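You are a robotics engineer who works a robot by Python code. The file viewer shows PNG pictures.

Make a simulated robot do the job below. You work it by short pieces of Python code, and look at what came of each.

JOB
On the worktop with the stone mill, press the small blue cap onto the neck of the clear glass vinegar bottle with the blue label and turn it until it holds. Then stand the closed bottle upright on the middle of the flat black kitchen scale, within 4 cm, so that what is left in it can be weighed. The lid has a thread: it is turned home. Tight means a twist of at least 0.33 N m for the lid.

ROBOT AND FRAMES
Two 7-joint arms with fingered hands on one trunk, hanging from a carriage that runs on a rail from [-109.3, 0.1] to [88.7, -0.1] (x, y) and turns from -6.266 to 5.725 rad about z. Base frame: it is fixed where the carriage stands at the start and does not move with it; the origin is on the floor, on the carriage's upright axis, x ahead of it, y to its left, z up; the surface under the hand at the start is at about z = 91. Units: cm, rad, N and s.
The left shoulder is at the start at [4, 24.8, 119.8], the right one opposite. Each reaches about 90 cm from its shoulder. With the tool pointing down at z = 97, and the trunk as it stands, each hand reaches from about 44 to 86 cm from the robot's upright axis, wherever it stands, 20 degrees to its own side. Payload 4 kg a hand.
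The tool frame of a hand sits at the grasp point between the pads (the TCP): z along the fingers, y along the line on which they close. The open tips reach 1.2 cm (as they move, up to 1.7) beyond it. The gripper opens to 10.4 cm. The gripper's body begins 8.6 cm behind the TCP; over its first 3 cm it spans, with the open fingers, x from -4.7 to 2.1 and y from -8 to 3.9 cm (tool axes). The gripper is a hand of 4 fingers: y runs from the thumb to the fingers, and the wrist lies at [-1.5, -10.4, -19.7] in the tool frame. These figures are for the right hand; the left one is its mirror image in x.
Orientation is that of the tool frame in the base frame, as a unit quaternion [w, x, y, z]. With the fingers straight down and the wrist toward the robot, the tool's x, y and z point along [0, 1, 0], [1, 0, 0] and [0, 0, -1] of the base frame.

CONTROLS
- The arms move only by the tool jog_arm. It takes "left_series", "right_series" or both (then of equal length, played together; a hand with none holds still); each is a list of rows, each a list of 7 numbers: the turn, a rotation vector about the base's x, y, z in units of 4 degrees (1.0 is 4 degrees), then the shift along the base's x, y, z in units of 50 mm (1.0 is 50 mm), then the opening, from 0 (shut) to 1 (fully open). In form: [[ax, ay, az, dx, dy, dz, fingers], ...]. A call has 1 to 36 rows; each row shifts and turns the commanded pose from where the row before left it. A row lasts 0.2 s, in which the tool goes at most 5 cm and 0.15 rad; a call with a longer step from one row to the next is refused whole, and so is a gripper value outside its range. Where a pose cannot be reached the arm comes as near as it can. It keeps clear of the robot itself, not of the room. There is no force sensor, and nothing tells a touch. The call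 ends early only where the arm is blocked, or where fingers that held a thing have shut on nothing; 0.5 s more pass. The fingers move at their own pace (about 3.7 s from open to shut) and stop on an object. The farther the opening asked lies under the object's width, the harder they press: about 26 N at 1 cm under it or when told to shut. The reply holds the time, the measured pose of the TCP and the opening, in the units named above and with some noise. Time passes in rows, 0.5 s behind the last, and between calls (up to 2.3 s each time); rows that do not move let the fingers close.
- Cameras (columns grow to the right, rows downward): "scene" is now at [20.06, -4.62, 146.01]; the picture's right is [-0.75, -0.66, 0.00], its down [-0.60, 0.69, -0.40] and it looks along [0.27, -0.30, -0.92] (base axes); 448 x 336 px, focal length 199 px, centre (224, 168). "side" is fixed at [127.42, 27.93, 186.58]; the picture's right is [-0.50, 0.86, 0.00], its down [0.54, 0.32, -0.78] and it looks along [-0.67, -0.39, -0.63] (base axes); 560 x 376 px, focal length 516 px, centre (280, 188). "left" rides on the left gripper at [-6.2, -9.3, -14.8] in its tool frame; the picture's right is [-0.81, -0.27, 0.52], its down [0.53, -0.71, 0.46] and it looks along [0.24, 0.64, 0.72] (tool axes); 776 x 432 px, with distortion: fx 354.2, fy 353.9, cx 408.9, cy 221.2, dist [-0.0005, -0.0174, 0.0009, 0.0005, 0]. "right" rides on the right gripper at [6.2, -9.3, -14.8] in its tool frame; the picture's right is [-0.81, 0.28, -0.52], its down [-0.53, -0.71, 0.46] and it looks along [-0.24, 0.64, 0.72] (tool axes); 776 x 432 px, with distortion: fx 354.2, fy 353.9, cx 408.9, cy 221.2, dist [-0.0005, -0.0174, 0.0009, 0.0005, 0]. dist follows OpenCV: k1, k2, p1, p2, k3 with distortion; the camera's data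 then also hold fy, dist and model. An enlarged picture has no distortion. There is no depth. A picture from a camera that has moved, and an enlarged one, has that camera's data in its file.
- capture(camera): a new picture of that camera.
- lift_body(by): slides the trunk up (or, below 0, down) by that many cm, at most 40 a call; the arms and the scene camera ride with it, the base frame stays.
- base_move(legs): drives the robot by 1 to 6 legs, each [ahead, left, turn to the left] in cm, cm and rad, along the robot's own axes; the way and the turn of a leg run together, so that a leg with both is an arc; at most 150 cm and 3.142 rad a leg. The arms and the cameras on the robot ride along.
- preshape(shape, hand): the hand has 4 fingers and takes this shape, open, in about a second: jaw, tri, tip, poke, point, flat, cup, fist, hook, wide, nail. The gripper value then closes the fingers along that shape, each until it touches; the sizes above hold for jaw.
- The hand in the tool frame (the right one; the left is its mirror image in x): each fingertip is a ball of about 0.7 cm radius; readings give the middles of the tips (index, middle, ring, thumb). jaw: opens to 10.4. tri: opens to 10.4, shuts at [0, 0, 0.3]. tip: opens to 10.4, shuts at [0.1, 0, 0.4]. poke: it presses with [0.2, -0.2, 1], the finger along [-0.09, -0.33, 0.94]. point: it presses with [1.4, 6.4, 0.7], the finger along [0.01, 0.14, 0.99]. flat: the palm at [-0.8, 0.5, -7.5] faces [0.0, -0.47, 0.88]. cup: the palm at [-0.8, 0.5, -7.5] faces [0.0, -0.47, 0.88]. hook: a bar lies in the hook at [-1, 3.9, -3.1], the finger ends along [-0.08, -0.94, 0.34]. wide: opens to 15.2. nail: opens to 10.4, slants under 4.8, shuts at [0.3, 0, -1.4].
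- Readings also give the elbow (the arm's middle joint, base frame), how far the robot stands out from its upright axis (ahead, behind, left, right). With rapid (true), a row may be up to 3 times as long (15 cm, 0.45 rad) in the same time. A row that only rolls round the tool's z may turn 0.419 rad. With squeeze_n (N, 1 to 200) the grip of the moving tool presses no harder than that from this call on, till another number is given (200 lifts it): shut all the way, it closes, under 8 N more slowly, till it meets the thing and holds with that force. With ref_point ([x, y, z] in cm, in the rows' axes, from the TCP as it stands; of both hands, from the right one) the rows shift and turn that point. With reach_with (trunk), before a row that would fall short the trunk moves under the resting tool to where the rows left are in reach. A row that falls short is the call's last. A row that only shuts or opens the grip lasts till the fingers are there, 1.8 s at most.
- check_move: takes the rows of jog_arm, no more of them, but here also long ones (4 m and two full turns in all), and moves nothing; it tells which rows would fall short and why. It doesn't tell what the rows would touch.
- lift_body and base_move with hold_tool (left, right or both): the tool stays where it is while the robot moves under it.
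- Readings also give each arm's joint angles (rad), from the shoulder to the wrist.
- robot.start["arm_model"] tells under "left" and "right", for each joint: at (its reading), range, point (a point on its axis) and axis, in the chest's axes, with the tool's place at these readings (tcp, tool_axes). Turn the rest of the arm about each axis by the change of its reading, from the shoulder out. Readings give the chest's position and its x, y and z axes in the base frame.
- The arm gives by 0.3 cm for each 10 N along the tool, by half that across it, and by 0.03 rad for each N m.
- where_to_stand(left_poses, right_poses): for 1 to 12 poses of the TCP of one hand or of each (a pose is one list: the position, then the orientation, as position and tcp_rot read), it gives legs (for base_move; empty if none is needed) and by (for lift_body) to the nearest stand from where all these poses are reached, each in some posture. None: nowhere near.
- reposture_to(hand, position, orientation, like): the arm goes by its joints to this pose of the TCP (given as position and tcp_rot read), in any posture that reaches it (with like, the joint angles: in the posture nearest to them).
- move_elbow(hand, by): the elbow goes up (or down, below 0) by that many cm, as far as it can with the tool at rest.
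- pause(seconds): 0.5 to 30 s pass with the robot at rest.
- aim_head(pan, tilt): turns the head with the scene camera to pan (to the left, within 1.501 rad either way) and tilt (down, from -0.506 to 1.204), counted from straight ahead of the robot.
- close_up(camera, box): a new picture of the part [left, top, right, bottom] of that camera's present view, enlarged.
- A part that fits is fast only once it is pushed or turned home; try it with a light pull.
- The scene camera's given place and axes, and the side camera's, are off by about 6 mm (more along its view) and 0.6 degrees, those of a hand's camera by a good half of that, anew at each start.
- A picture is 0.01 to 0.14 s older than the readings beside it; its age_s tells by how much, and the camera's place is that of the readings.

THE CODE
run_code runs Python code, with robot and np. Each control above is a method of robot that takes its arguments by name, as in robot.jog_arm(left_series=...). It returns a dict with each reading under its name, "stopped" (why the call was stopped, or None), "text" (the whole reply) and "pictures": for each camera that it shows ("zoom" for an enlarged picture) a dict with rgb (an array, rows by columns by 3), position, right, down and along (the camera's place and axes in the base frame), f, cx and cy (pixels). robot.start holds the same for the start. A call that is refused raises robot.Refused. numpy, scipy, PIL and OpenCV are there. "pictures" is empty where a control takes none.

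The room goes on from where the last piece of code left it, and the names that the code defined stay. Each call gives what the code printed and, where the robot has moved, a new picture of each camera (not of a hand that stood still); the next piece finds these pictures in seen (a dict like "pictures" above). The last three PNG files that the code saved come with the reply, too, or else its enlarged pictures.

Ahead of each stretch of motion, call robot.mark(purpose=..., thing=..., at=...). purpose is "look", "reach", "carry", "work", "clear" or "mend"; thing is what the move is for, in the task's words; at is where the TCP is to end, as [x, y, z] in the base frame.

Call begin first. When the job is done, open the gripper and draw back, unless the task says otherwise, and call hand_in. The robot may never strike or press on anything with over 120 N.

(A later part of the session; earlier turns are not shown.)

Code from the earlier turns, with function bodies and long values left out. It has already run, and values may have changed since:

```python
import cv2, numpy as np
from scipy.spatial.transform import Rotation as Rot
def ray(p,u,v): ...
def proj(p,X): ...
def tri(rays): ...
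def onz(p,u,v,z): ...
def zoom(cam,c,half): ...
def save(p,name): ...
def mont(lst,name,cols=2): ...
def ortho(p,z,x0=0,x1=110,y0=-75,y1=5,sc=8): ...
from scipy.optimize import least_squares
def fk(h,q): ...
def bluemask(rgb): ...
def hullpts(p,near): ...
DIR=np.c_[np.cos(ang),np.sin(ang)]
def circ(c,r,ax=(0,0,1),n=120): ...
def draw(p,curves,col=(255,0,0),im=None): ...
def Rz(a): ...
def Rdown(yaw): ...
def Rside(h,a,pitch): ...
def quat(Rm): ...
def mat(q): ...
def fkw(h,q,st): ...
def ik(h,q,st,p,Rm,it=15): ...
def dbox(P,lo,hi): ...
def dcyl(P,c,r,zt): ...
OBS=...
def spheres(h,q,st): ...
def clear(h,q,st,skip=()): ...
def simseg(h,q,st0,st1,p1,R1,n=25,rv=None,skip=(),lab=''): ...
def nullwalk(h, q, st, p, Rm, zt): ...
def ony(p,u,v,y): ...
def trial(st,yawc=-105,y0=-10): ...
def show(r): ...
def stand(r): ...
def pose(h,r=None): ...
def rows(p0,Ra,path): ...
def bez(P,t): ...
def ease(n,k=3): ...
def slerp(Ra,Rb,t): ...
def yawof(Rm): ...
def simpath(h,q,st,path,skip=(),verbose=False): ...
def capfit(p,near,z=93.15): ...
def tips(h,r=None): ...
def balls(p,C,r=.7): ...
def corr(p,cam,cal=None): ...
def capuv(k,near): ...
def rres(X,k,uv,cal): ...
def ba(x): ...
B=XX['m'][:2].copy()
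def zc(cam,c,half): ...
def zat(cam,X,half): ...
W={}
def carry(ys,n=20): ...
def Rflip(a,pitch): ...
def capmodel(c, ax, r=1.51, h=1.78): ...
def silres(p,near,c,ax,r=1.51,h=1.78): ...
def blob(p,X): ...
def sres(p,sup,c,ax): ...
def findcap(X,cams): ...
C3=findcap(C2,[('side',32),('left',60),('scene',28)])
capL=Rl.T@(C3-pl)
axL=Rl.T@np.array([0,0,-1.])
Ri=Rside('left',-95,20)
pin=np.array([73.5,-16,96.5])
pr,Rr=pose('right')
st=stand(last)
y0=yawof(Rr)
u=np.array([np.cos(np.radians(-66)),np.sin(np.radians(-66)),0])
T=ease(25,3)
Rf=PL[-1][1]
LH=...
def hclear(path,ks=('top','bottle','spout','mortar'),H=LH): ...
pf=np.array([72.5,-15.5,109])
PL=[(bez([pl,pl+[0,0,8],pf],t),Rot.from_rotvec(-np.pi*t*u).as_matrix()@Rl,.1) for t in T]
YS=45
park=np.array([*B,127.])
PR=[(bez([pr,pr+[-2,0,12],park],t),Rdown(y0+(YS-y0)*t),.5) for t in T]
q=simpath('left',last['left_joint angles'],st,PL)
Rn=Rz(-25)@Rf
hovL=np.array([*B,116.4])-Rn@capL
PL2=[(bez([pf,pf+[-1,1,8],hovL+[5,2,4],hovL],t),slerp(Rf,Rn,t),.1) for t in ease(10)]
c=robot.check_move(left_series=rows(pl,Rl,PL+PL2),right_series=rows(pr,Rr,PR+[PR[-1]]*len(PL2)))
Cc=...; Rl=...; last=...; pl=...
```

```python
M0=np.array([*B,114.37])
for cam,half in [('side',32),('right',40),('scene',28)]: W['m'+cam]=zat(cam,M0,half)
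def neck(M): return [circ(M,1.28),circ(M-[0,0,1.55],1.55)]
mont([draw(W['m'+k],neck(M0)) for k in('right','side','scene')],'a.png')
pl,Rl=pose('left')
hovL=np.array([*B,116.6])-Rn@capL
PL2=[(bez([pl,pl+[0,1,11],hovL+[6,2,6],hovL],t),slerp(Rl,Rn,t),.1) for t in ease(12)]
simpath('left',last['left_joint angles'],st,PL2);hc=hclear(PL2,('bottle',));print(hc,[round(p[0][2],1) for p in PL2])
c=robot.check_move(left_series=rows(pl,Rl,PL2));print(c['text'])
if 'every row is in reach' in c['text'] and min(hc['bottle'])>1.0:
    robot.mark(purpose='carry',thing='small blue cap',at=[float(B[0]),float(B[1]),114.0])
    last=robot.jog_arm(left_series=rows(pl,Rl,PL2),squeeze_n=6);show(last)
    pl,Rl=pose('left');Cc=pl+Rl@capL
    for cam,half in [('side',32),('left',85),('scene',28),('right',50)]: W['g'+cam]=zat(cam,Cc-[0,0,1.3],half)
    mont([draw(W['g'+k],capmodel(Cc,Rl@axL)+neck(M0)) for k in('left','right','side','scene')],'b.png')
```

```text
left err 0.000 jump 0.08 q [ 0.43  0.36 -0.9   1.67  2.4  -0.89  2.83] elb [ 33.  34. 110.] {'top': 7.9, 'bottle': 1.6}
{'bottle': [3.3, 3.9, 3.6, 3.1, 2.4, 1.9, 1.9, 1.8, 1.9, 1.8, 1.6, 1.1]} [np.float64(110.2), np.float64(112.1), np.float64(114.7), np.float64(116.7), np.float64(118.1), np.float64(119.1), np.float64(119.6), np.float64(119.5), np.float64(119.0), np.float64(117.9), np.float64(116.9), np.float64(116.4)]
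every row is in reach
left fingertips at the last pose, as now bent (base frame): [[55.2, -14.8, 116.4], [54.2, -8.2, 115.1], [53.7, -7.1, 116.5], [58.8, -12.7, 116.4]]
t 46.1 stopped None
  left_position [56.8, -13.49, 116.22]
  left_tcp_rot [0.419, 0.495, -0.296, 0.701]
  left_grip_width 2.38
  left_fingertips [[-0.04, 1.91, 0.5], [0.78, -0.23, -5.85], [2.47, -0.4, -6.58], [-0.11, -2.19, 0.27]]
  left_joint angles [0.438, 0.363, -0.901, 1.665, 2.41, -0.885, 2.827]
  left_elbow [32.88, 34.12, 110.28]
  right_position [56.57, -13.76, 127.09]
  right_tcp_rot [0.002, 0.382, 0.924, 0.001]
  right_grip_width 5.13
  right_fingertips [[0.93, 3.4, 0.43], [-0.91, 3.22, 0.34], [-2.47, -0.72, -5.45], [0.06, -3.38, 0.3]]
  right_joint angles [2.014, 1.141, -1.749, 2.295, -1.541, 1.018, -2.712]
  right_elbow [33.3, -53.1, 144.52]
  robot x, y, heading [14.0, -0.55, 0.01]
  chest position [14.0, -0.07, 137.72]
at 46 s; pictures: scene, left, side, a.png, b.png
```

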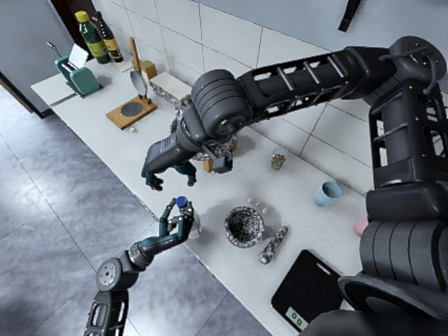

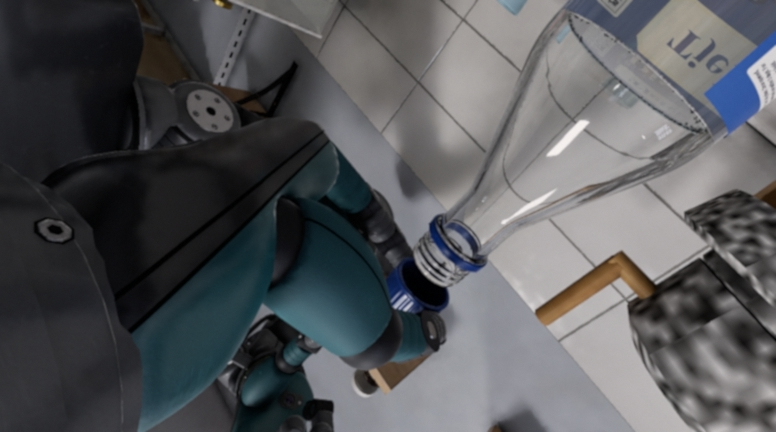

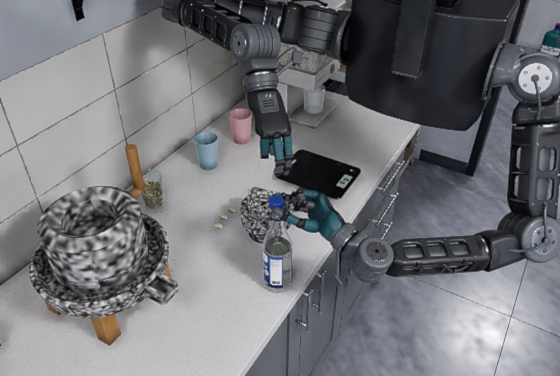

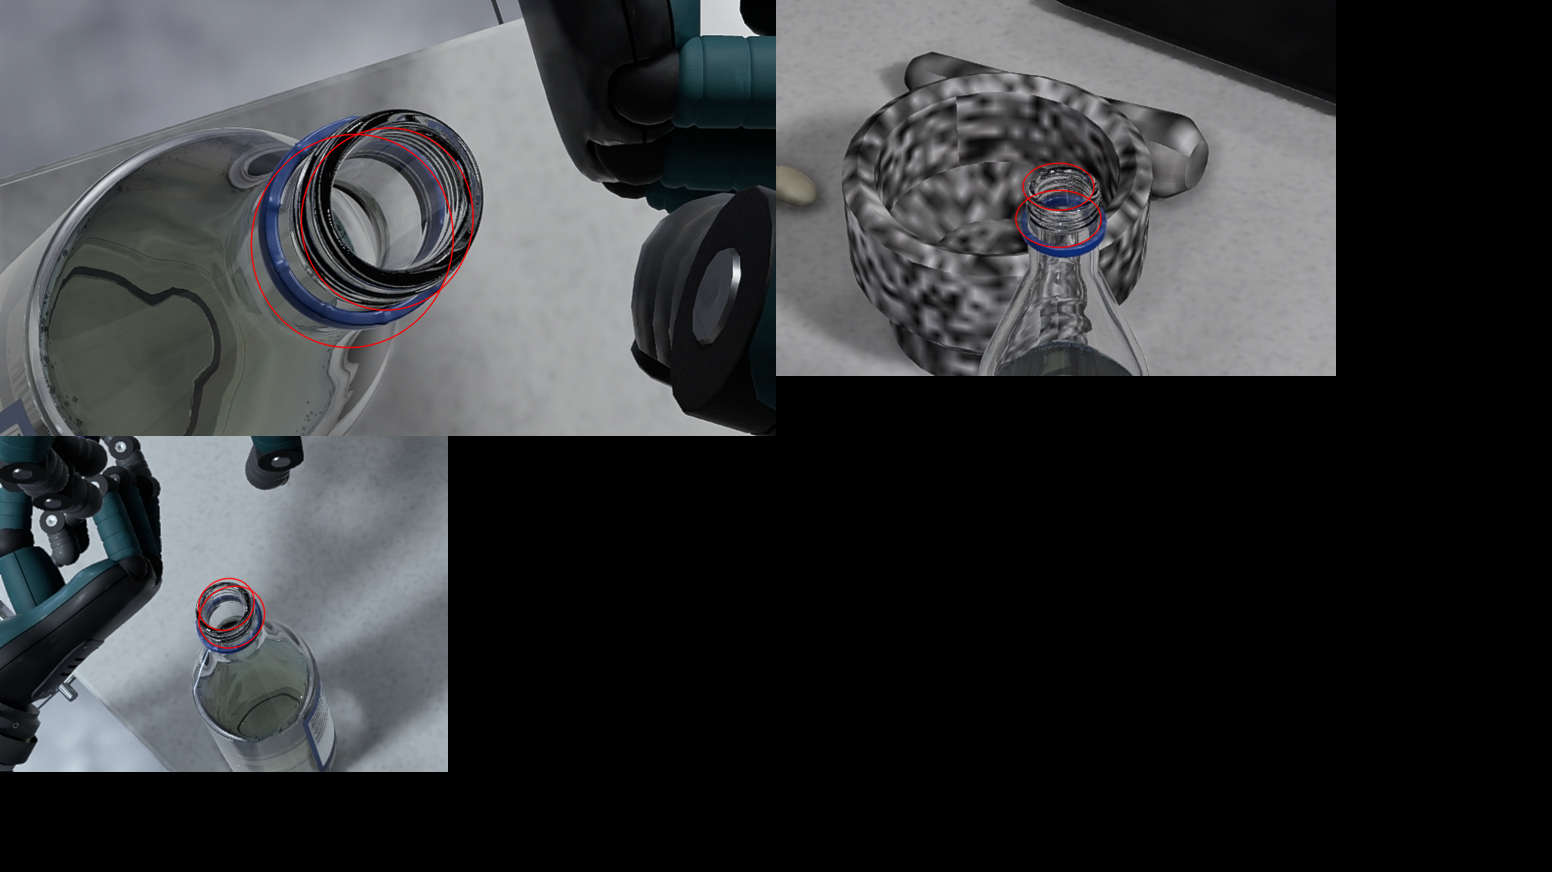

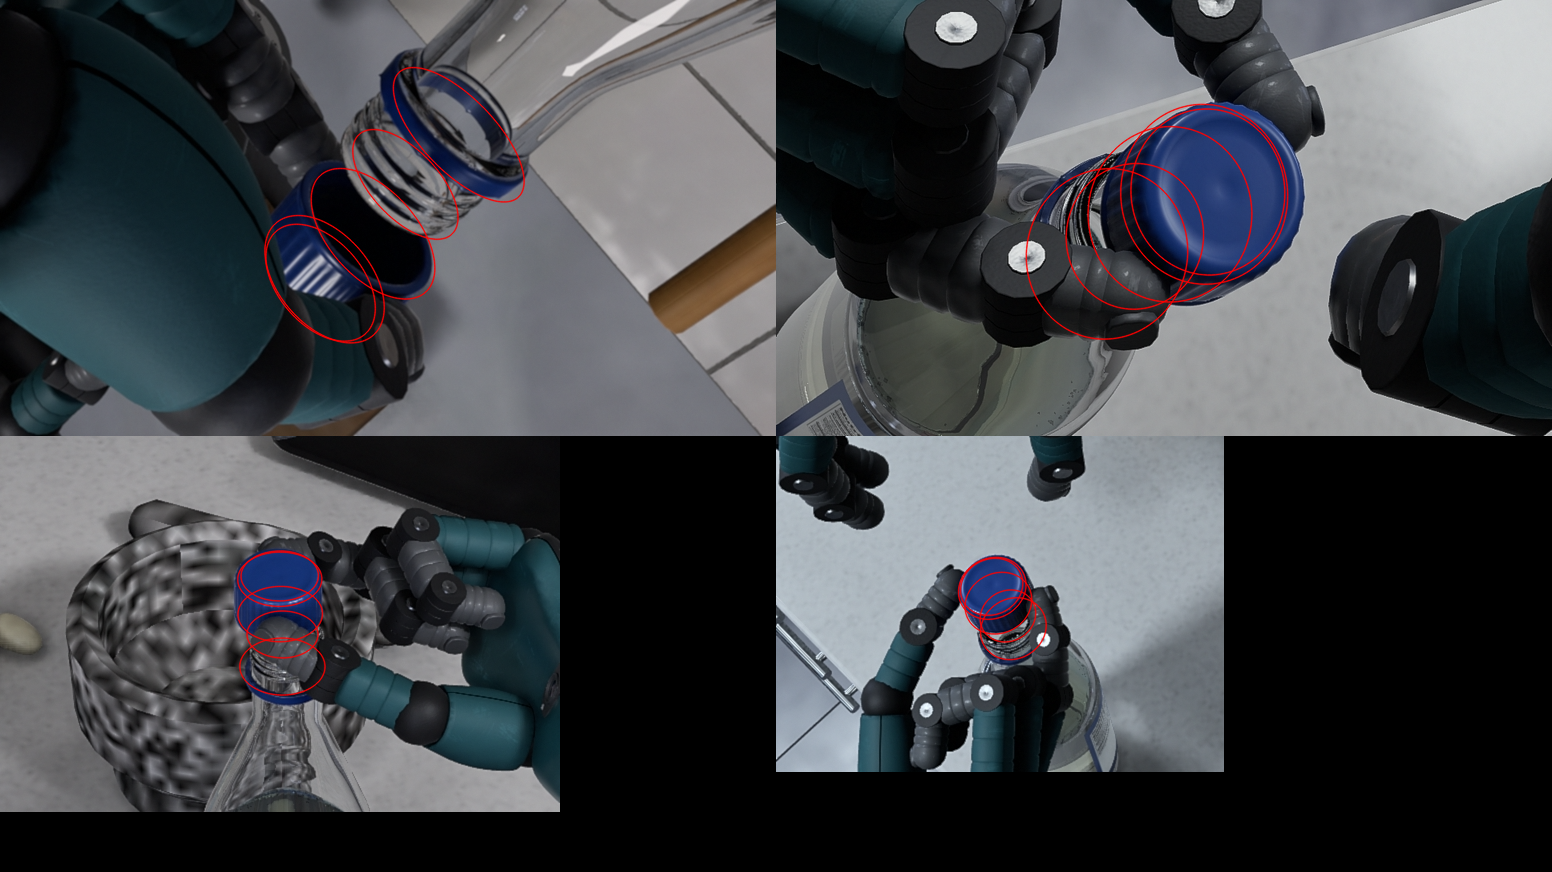

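```python
def samepose(p,q):
    p=dict(p)
    for k in('position','right','down','along'):p[k]=q[k]
    return p
def ringmodel(M): return [circ(M-[0,0,1.6],1.58),circ(M-[0,0,1.95],1.53)]
def bluepts(p,curves,margin):
    mk=cv2.morphologyEx(bluemask(p['rgb']),cv2.MORPH_OPEN,np.ones((2,2)))
    uv=proj(p,np.vstack(curves));dep=(np.vstack(curves).mean(0)-p['position'])@p['along']
    reg=np.zeros_like(mk);cv2.fillConvexPoly(reg,cv2.convexHull(np.round(uv).astype(np.int32)),1)
    k=int(margin*p['f']/dep)*2+1;reg=cv2.dilate(reg,cv2.getStructuringElement(cv2.MORPH_ELLIPSE,(k,k)))
    ys,xs=np.nonzero(mk&reg);return np.c_[xs,ys]-.5
def sup_(p,curves): return (proj(p,np.vstack(curves))@DIR.T).max(0)
cams=['left','right','side','scene']
NP={k:(samepose(W['m'+k],W['g'+k]) if k!='left' else W['gleft']) for k in cams}
M1=M0+[-.1,.15,0]
ax0=Rl@axL
SC={k:(bluepts(W['g'+k],capmodel(Cc,ax0),.4)@DIR.T).max(0)+.5 for k in cams}
SR={k:(bluepts(NP[k],ringmodel(M1),.45)@DIR.T).max(0)+.5 for k in cams}
VIS={k:sup_(NP[k],ringmodel(M1))>sup_(NP[k],[circ(M1,1.35),circ(M1-[0,0,2.1],1.45),circ(M1-[0,0,4],1.4)] if k=='left' else [circ(M1,1.35)]) for k in cams}
def fitres(x):
    c=x[:3];ax=np.array([x[3],x[4],1]);M=x[5:8];res=[]
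    for i,k in enumerate(cams):
        p=W['g'+k];sc=((c-p['position'])@p['along'])/p['f'];o=DIR@x[8+2*i:10+2*i]
        res+=list((sup_(p,capmodel(c,ax,x[16],x[17]))-SC[k])*sc+o)
        res+=list(((sup_(NP[k],ringmodel(M))-SR[k])*sc+o)[VIS[k]])
    return np.r_[res,x[8:16]*.15]
x=np.r_[Cc,0,0,M1,np.zeros(8),1.53,1.78]
for fs in(.15,.06,.03): x=least_squares(fitres,x,loss='cauchy',f_scale=fs).x
print('cap',np.round(x[:3],2),'tilt deg',np.round(np.degrees(x[3:5]),1),'mouth',np.round(x[5:8],2),'offs',np.round(x[8:16],2),x[16:])
def shifted(p,o,c):
    q=dict(p);sc=((c-p['position'])@p['along'])/p['f'];q['cx']=p['cx']+o[0]/sc;q['cy']=p['cy']+o[1]/sc;return q
cm=capmodel(x[:3],[x[3],x[4],1],x[16],x[17]);nm=ringmodel(x[5:8])+[circ(x[5:8],1.28)]
mont([draw(shifted(W['g'+k],x[8+2*i:10+2*i],x[:3]),cm+(nm if k=='left' else [])) for i,k in enumerate(cams)]+[draw(shifted(NP[k],x[8+2*i:10+2*i],x[:3]),nm) for i,k in enumerate(cams) if k in('right','side')],'b.png')
FX=x
```

```text
cap [ 57.35 -13.86 117.32] tilt deg [3.3 3.7] mouth [ 57.07 -13.67 115.16] offs [ 0.19 -1.05 -0.51 -0.01  0.4   0.44  0.27  0.71] [1.60445887 1.56836979]
at 46 s; pictures: b.png
```

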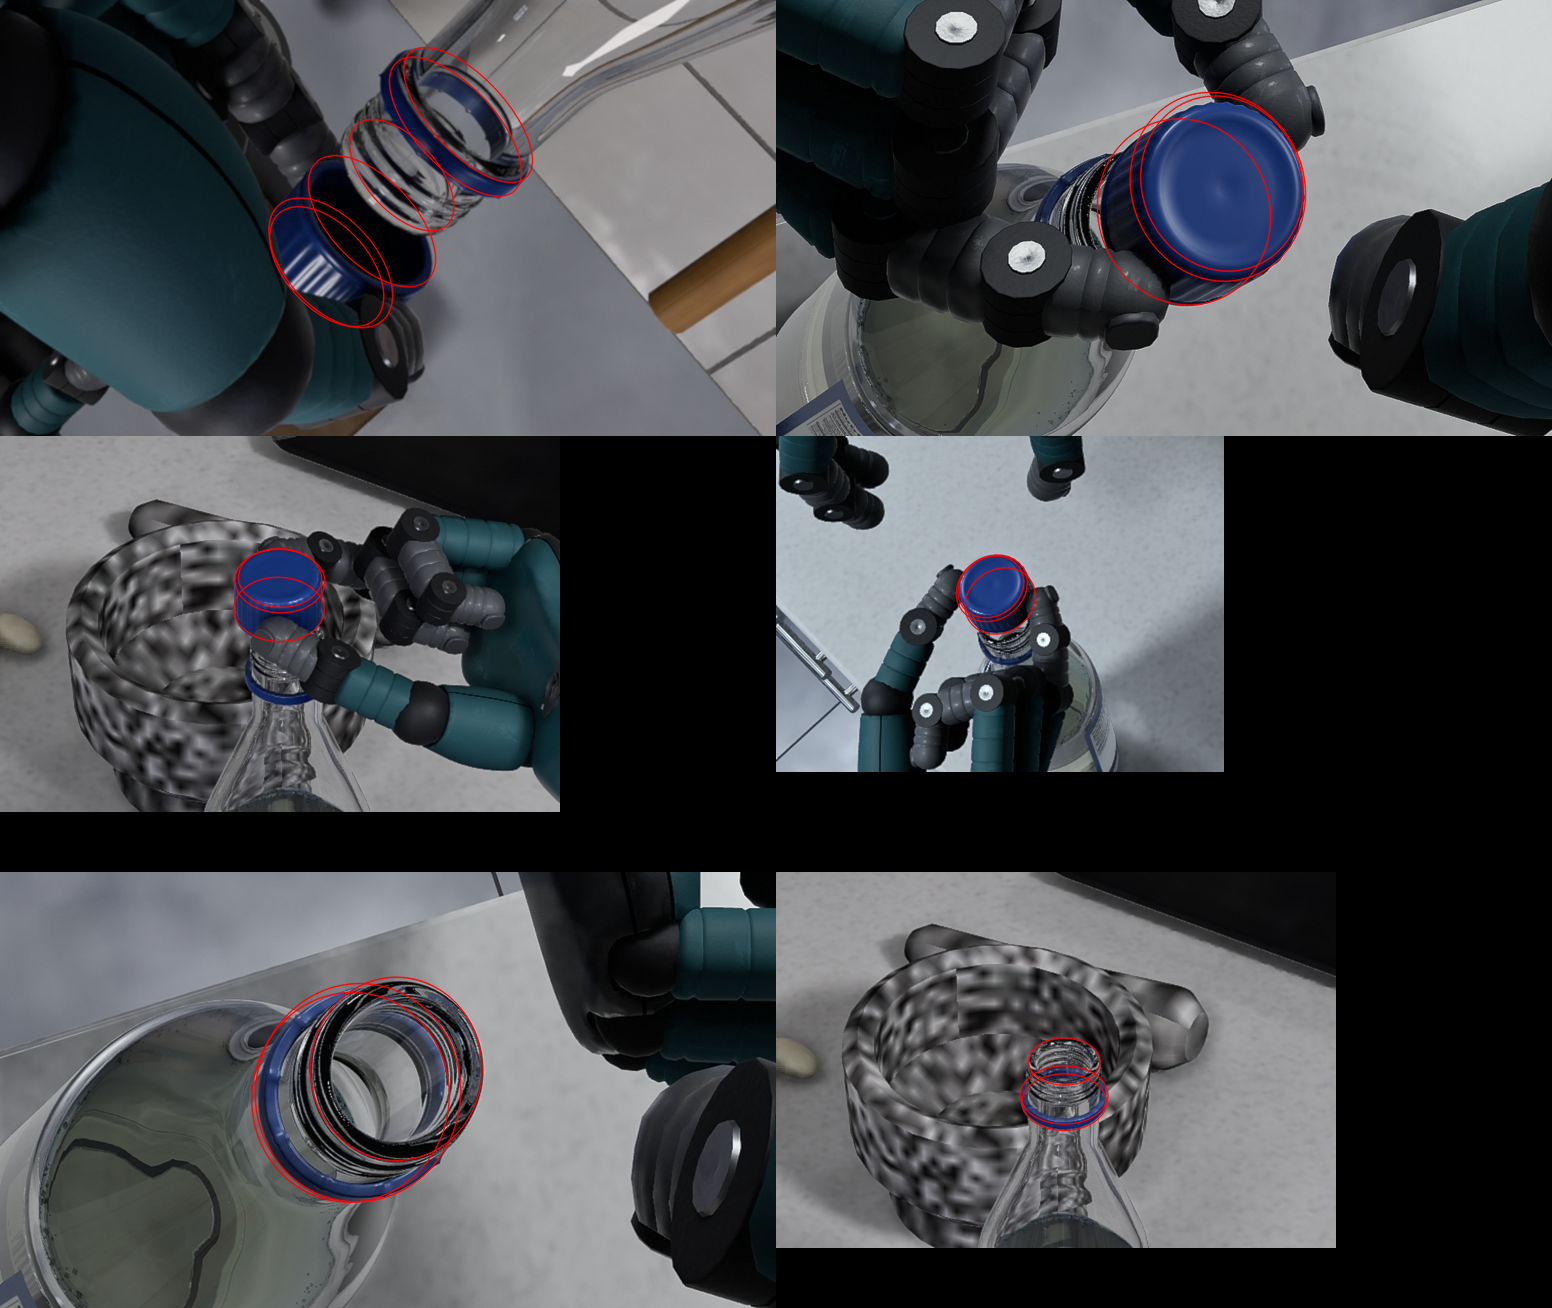

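```python
ct=tri([ray(W['gright'],444,193),ray(W['gside'],279,143),ray(W['gscene'],218,151)]);mt=tri([ray(NP['right'],399.5,199),ray(NP['side'],287,188),ray(NP['scene'],224.5,172)])
print(ct,mt,ct[0]-mt[0],sep='\n')
W['hl']=zat('left',Cc-[0,0,1.5],58);W['hr']=zat('right',Cc,36)
def up(p,box,k):
    q=dict(p);x0,y0,x1,y1=box;q['rgb']=cv2.resize(p['rgb'][y0:y1,x0:x1],None,fx=k,fy=k,interpolation=cv2.INTER_CUBIC)
    q['f']=p['f']*k;q['cx']=(p['cx']-x0+.5)*k-.5;q['cy']=(p['cy']-y0+.5)*k-.5
    if 'fy' in q:q['fy']=p['fy']*k
    return q
def gam(im,g=.6): return (255*(im/255.)**g).astype(np.uint8)
U={'l':up(W['hl'],(170,0,620,436),2),'r':up(W['hr'],(170,0,620,436),2),'s':up(W['gside'],(200,95,360,285),4)}
for k in U: save(gam(U[k]['rgb']),'u'+k+'.png')
```

```text
(array([ 56.99456263, -13.6939082 , 117.21861833]), [array([-0.14,  0.05, -0.06]), array([ 0.03, -0.07,  0.01]), array([0.11, 0.02, 0.05])])
(array([ 56.67618977, -13.48240229, 114.38171858]), [array([-0.16,  0.  , -0.06]), array([ 0.01, -0.02,  0.  ]), array([0.15, 0.01, 0.06])])
[ 0.31837286 -0.2115059   2.83689975]
at 46 s; pictures: ul.png, ur.png, us.png
```

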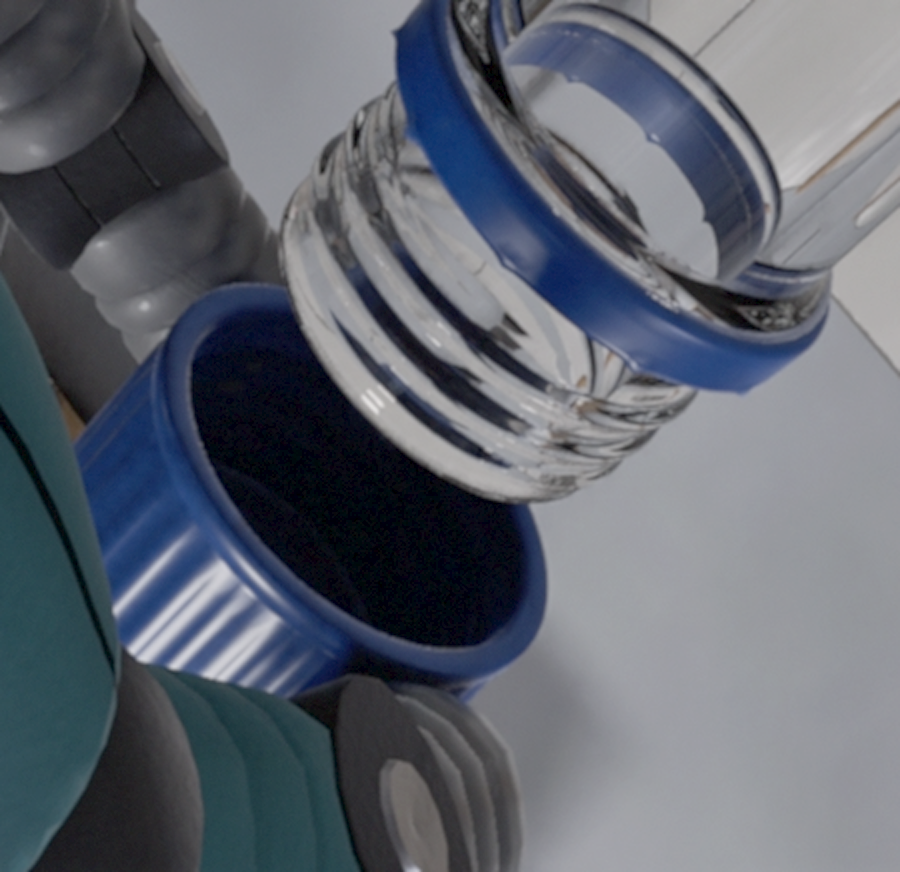

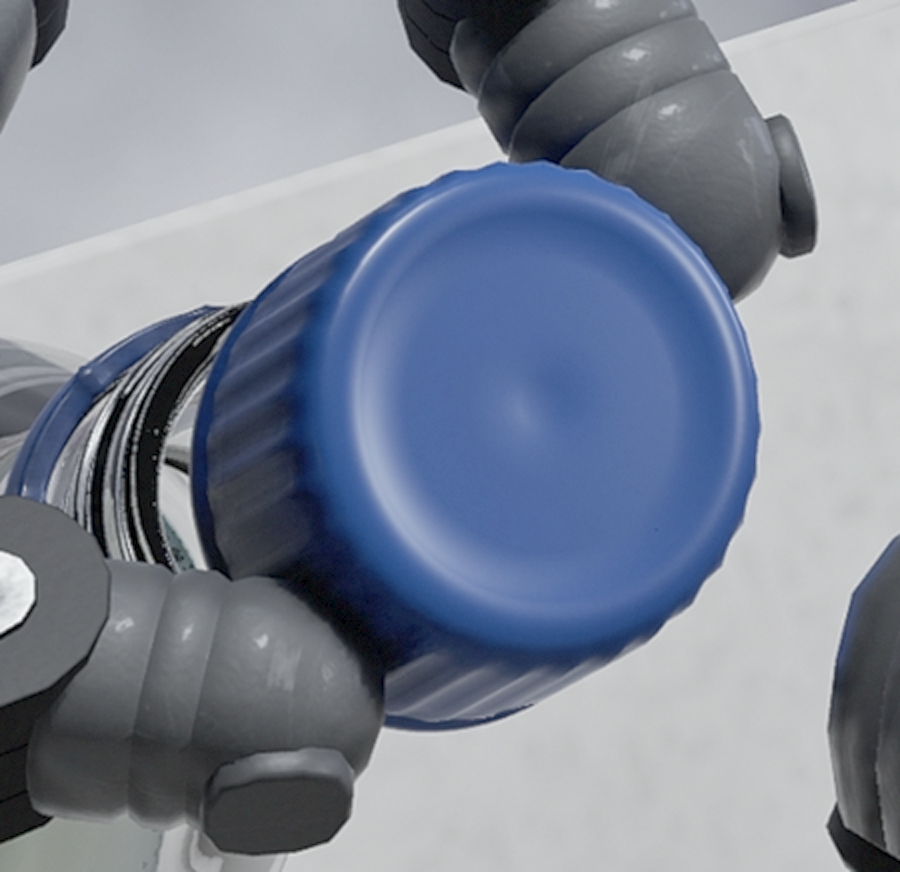

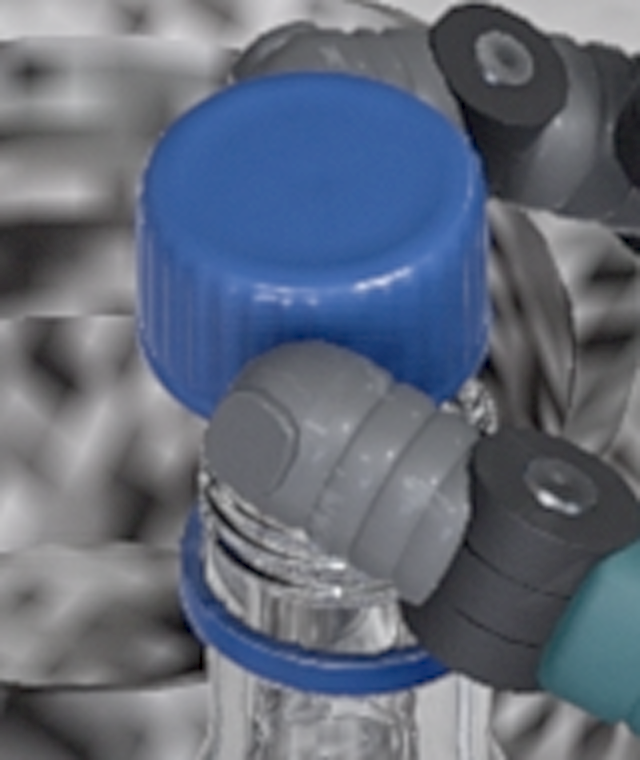

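```python
def pdist(p,curves,pts):
    H=cv2.convexHull(proj(p,np.vstack(curves)).astype(np.float32),returnPoints=False)[:,0];uv=proj(p,np.vstack(curves))[H]
    e=np.roll(uv,-1,0)-uv;n=np.c_[e[:,1],-e[:,0]];n/=np.linalg.norm(n,axis=1)[:,None]+1e-12
    if ((uv-uv.mean(0))*n).sum()<0:n=-n
    d=(np.array(pts,float)@n.T-(uv*n).sum(1)).max(1)
    return d*((np.vstack(curves).mean(0)-p['position'])@p['along'])/p['f']
def fit2(x):
    c=x[:3];ax=np.array([x[3],x[4],1]);ax/=np.linalg.norm(ax);M=x[5:8];ro,ri,h,rm=x[16:20]
    cm=capmodel(c,ax,ro,h);res=[]
    L=shifted(U['l'],x[8:10],c);Rr_=shifted(U['r'],x[10:12],c);S_=shifted(U['s'],x[12:14],c)
    res+=list(pdist(L,[circ(c-ax*h/2,ri,ax)],[(192,370),(197,420),(215,470),(250,528),(300,582),(350,618),(400,640),(450,649),(490,636),(515,605),(524,565),(515,520),(205,335)]))
    res+=list(pdist(L,cm,[(170,330),(195,300),(230,284),(270,284),(535,525),(547,580),(540,625),(515,660),(75,447),(120,392),(155,350),(470,702),(485,685)]))
    res+=list(pdist(L,[circ(M-[0,0,.04],rm)],[(280,250),(290,300),(315,355),(350,402),(400,450),(450,481),(500,500),(545,501)]))
    res+=list(pdist(Rr_,cm,[(192,470),(198,410),(215,355),(200,530),(400,728),(450,731),(500,720),(520,161),(600,178),(680,230),(735,305),(760,410),(748,510),(700,590),(330,240),(600,672)]))
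    res+=list(pdist(S_,cm,[(320,71),(230,86),(165,135),(420,98),(470,150),(138,230),(139,330),(487,240),(489,330),(165,388),(200,415),(465,385)]))
    for p,o,X,uv in((U['r'],x[10:12],c+ax*h/2,(538,403)),(W['gscene'],x[14:16],c+ax*h/2,(218,151)),(samepose(W['mright'],U['r']),x[10:12],M,(399.5,199)),(NP['side'],x[12:14],M,(287,188)),(NP['scene'],x[14:16],M,(224.5,172))):
        q=shifted(p,o,c);res+=list((proj(q,X)[0]-uv)*((X-q['position'])@q['along'])/q['f'])
    return np.r_[np.array(res)/.03,x[8:16]/.15,(x[16:20]-[1.53,1.33,1.78,1.27])/.05]
r=least_squares(fit2,np.r_[Cc,0,0,mt[0],np.zeros(8),1.53,1.33,1.78,1.27],diff_step=None,x_scale='jac');x=r.x
sd=np.sqrt(np.diag(np.linalg.inv(r.jac.T@r.jac)))
print('cap',np.round(x[:3],2),'tilt',np.round(np.degrees(x[3:5]),1),np.round(np.degrees(sd[3:5]),1),'mouth',np.round(x[5:8],2),np.round(x[8:],2),r.fun.std())
axc=np.array([x[3],x[4],1]);axc/=np.linalg.norm(axc);print('rim-mouth',x[:3]-axc*x[18]/2-x[5:8]);FX=x
print(Rl@axL,pl)
```

```text
cap [ 56.98 -13.61 116.49] tilt [ 1.7 -0. ] [0.6 0.6] mouth [ 56.68 -13.38 114.4 ] [-0.1  -0.16  0.22  0.04 -0.05 -0.04  0.19  0.05  1.56  1.37  1.75  1.27] 0.525534846531567
rim-mouth [ 0.2752121  -0.2302068   1.21585707]
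[ 0.00492403 -0.01023924  0.99993545] [ 56.8  -13.49 116.22]
at 46 s; pictures: none, as the robot has not moved
```

```python
pl,Rl=pose('left');capL=Rl.T@(FX[:3]-pl);axL=Rl.T@axc;M1=FX[5:8].copy()
robot.mark(purpose='carry',thing='small blue cap',at=[float(M1[0]),float(M1[1]),114.2])
last=robot.jog_arm(left_series=[[0,-1.5/4,0,-.29/5,.23/5,-.6/5,.1],[0,0,0,0,0,-.45/5,.1]],ref_point=[float(v) for v in FX[:3]-pl],squeeze_n=6);show(last)
OFF={k:FX[8+2*i:10+2*i] for i,k in enumerate(cams)};REF={'right':U['r'],'side':W['gside'],'scene':W['gscene']}
def look(zc_,name='b.png',ks=cams):
    ims=[]
    for cam,half in [('left',58),('right',36),('side',32),('scene',28)]:
        if cam not in ks: continue
        p=zat(cam,M1,half)
        if cam in REF:p=samepose(p,REF[cam])
        p=shifted(p,OFF[cam],M1);H,Wd=p['rgb'].shape[:2]
        p=up(p,(Wd//2-218,0,Wd//2+218,436),1.5) if cam in('left','right') else up(p,(Wd//2-82,H//2-82,Wd//2+82,H//2+82),4)
        W['k'+cam]=p;ims.append(draw(p,capmodel([M1[0],M1[1],zc_],(0,0,1),1.56,1.75)+[circ(M1-[0,0,1.62],1.56)],im=gam(p['rgb'],.7)))
    mont(ims,name)
look(116.49-1.05)
```

```text
t 46.9 stopped None
  left_position [56.39, -13.17, 115.09]
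  left_tcp_rot [0.415, 0.483, -0.304, 0.709]
  left_grip_width 2.34
  left_fingertips [[-0.04, 1.91, 0.5], [0.78, -0.23, -5.85], [2.47, -0.4, -6.58], [-0.01, -2.27, 0.23]]
  left_joint angles [0.424, 0.361, -0.897, 1.646, 2.402, -0.916, 2.779]
  left_elbow [32.49, 33.96, 110.08]
  right_position [56.57, -13.75, 127.09]
  right_tcp_rot [0.002, 0.382, 0.924, 0.001]
  right_grip_width 5.13
  right_fingertips [[0.93, 3.4, 0.43], [-0.91, 3.22, 0.34], [-2.47, -0.72, -5.45], [0.06, -3.38, 0.3]]
  right_joint angles [2.014, 1.141, -1.749, 2.295, -1.543, 1.018, -2.712]
  right_elbow [33.3, -53.1, 144.52]
  robot x, y, heading [14.01, -0.55, 0.01]
  chest position [14.01, -0.07, 137.72]
at 47 s; pictures: scene, left, side, b.png
```

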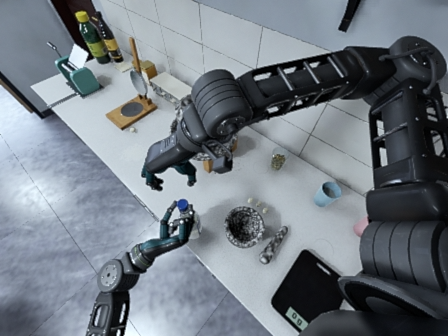

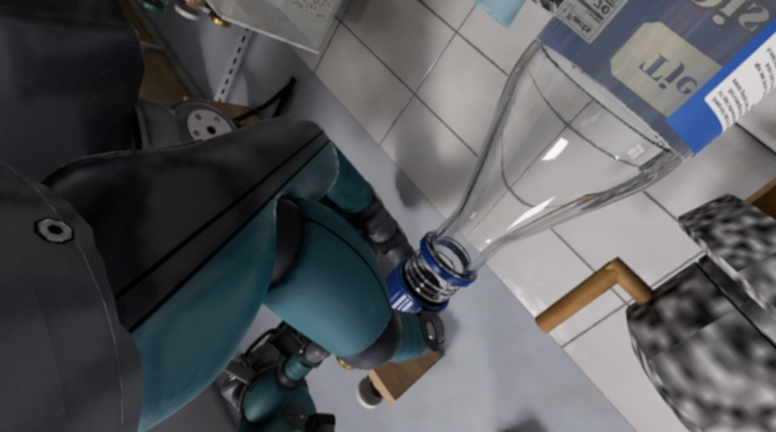

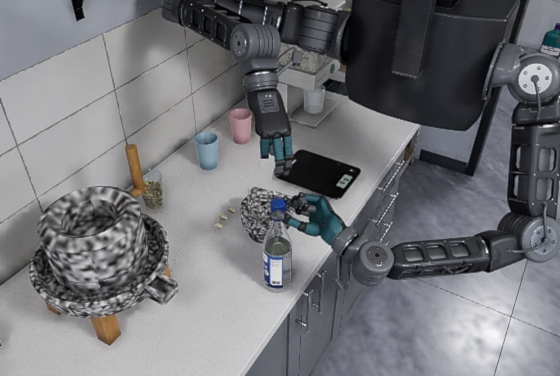

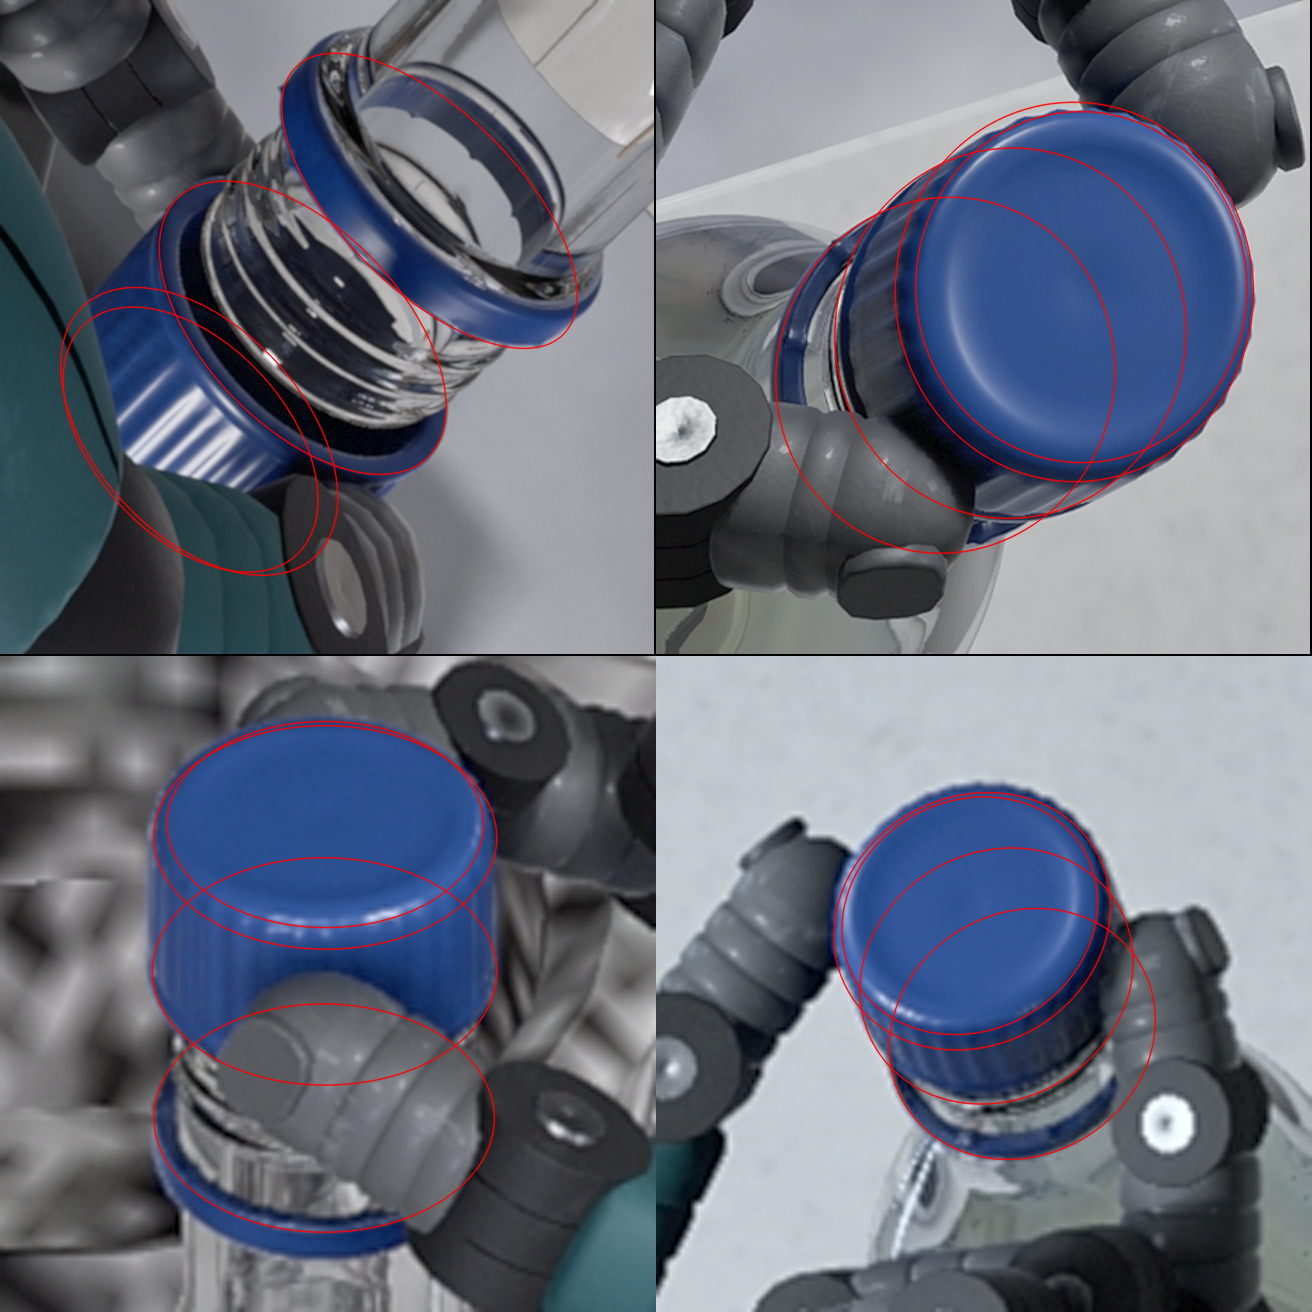

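```python
robot.mark(purpose='carry',thing='small blue cap',at=[float(M1[0]),float(M1[1]),114.0])
last=robot.jog_arm(left_series=[[0,0,0,-.03/5,.04/5,-.3/5,.1]]+[[0,0,0,0,0,-.35/5,.1]]*2,squeeze_n=6);show(last)
look(116.49-1.05-1.0)
```

```text
t 47.9 stopped None
  left_position [56.42, -13.2, 114.37]
  left_tcp_rot [0.415, 0.483, -0.304, 0.709]
  left_grip_width 2.33
  left_fingertips [[-0.04, 1.91, 0.5], [0.78, -0.23, -5.85], [2.47, -0.4, -6.58], [-0.01, -2.27, 0.23]]
  left_joint angles [0.417, 0.353, -0.897, 1.623, 2.403, -0.93, 2.759]
  left_elbow [32.16, 33.86, 110.24]
  right_position [56.56, -13.74, 127.08]
  right_tcp_rot [0.002, 0.382, 0.924, 0.001]
  right_grip_width 5.13
  right_fingertips [[0.93, 3.4, 0.43], [-0.91, 3.22, 0.34], [-2.47, -0.72, -5.45], [0.06, -3.38, 0.3]]
  right_joint angles [2.014, 1.141, -1.749, 2.297, -1.543, 1.018, -2.712]
  right_elbow [33.3, -53.1, 144.52]
  robot x, y, heading [14.01, -0.55, 0.01]
  chest position [14.01, -0.07, 137.72]
at 48 s; pictures: scene, left, side, b.png
```

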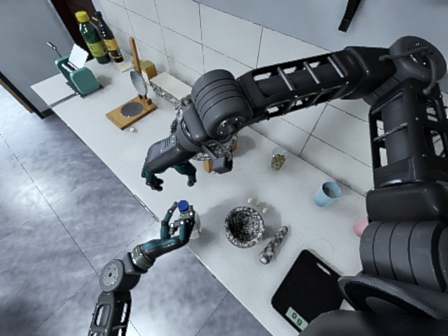

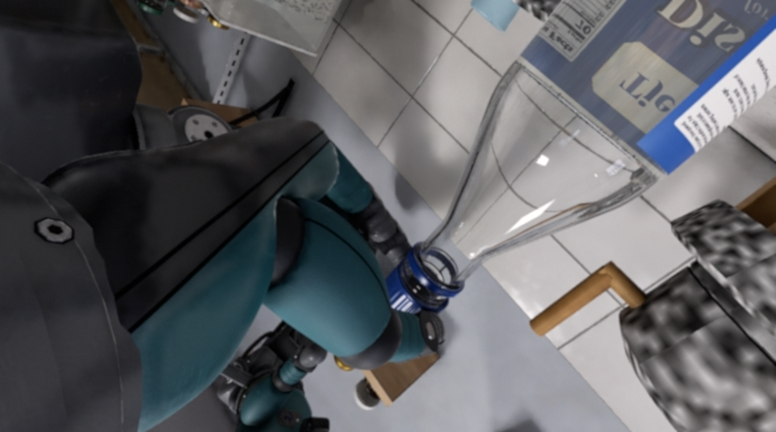

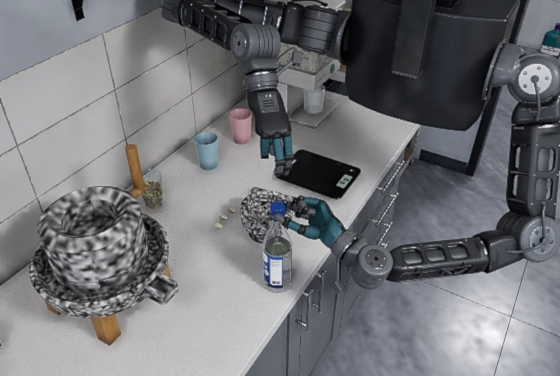

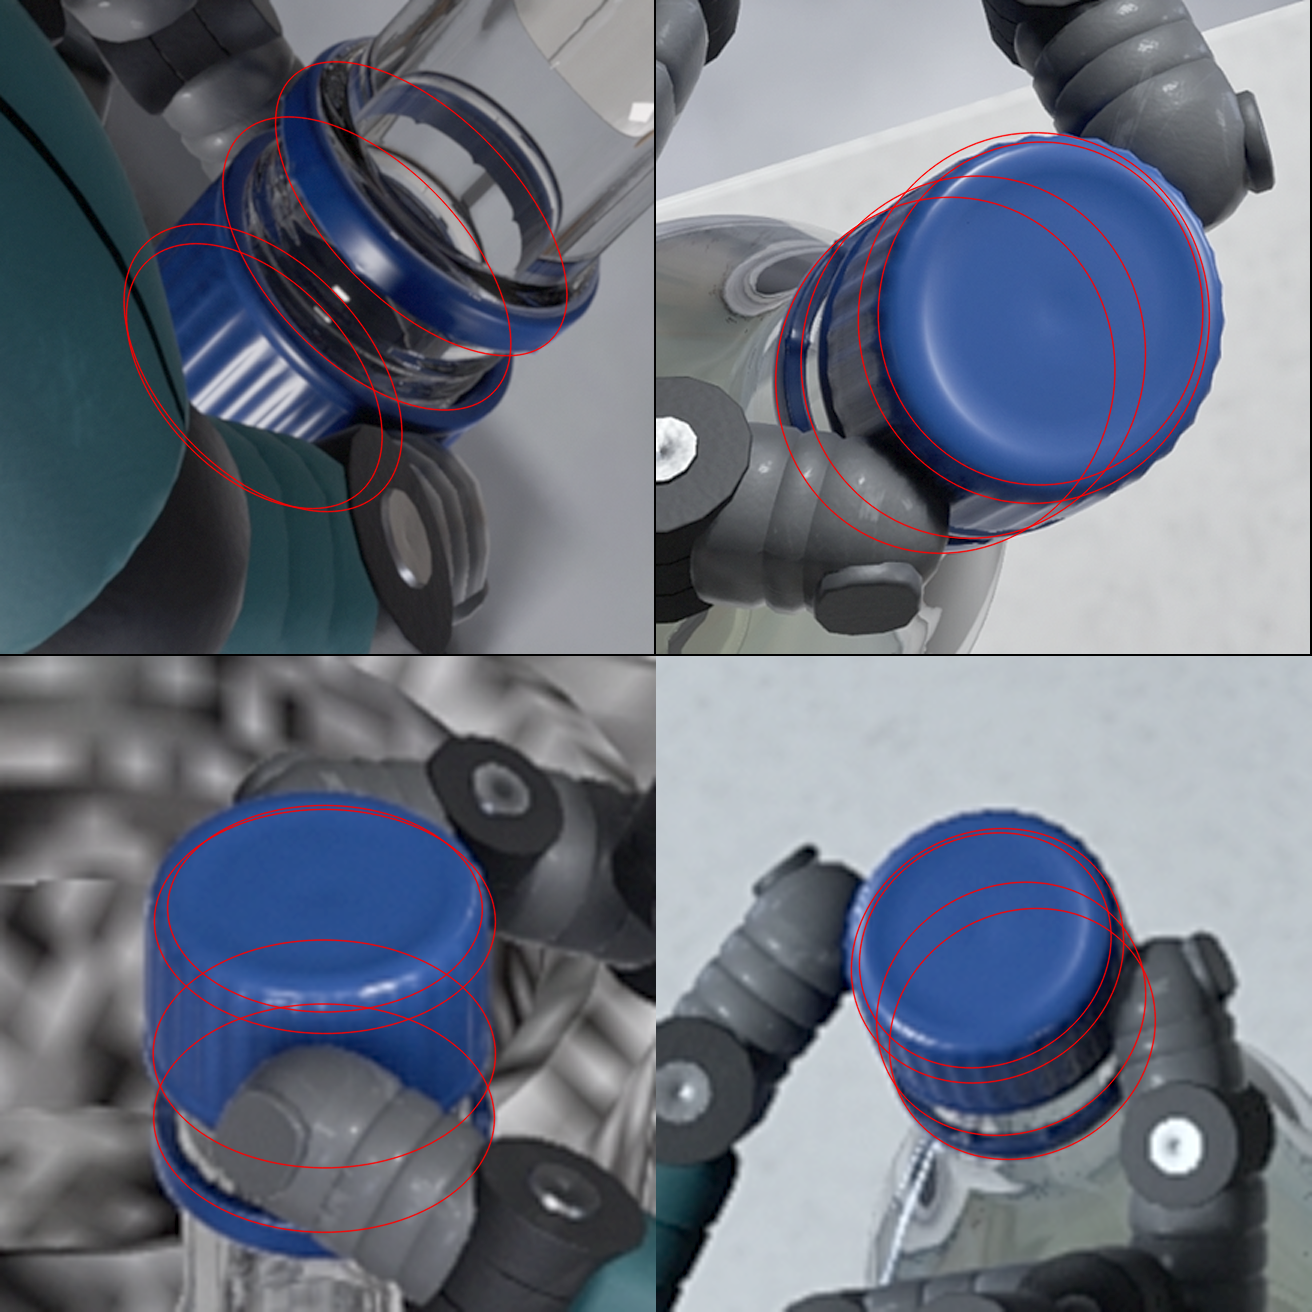

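```python
robot.mark(purpose='work',thing='small blue cap',at=[float(M1[0]),float(M1[1]),113.7])
last=robot.jog_arm(left_series=[[0,0,0,-.07/5,.02/5,-.35/5,.1],[0,0,0,0,0,-.35/5,.1]],squeeze_n=6);show(last)
look(114.0)
```

```text
t 48.7 stopped None
  left_position [56.49, -13.23, 113.75]
  left_tcp_rot [0.416, 0.482, -0.304, 0.709]
  left_grip_width 2.33
  left_fingertips [[-0.04, 1.91, 0.5], [0.78, -0.23, -5.85], [2.47, -0.4, -6.58], [-0.01, -2.27, 0.23]]
  left_joint angles [0.41, 0.351, -0.895, 1.613, 2.405, -0.939, 2.747]
  left_elbow [32.13, 33.62, 109.73]
  right_position [56.59, -13.75, 127.1]
  right_tcp_rot [0.002, 0.382, 0.924, 0.001]
  right_grip_width 5.13
  right_fingertips [[0.93, 3.4, 0.43], [-0.91, 3.22, 0.34], [-2.47, -0.72, -5.45], [0.06, -3.38, 0.3]]
  right_joint angles [2.014, 1.141, -1.749, 2.297, -1.543, 1.018, -2.712]
  right_elbow [33.3, -53.1, 144.52]
  robot x, y, heading [14.01, -0.55, 0.01]
  chest position [14.03, -0.08, 137.72]
at 49 s; pictures: scene, left, side, b.png
```

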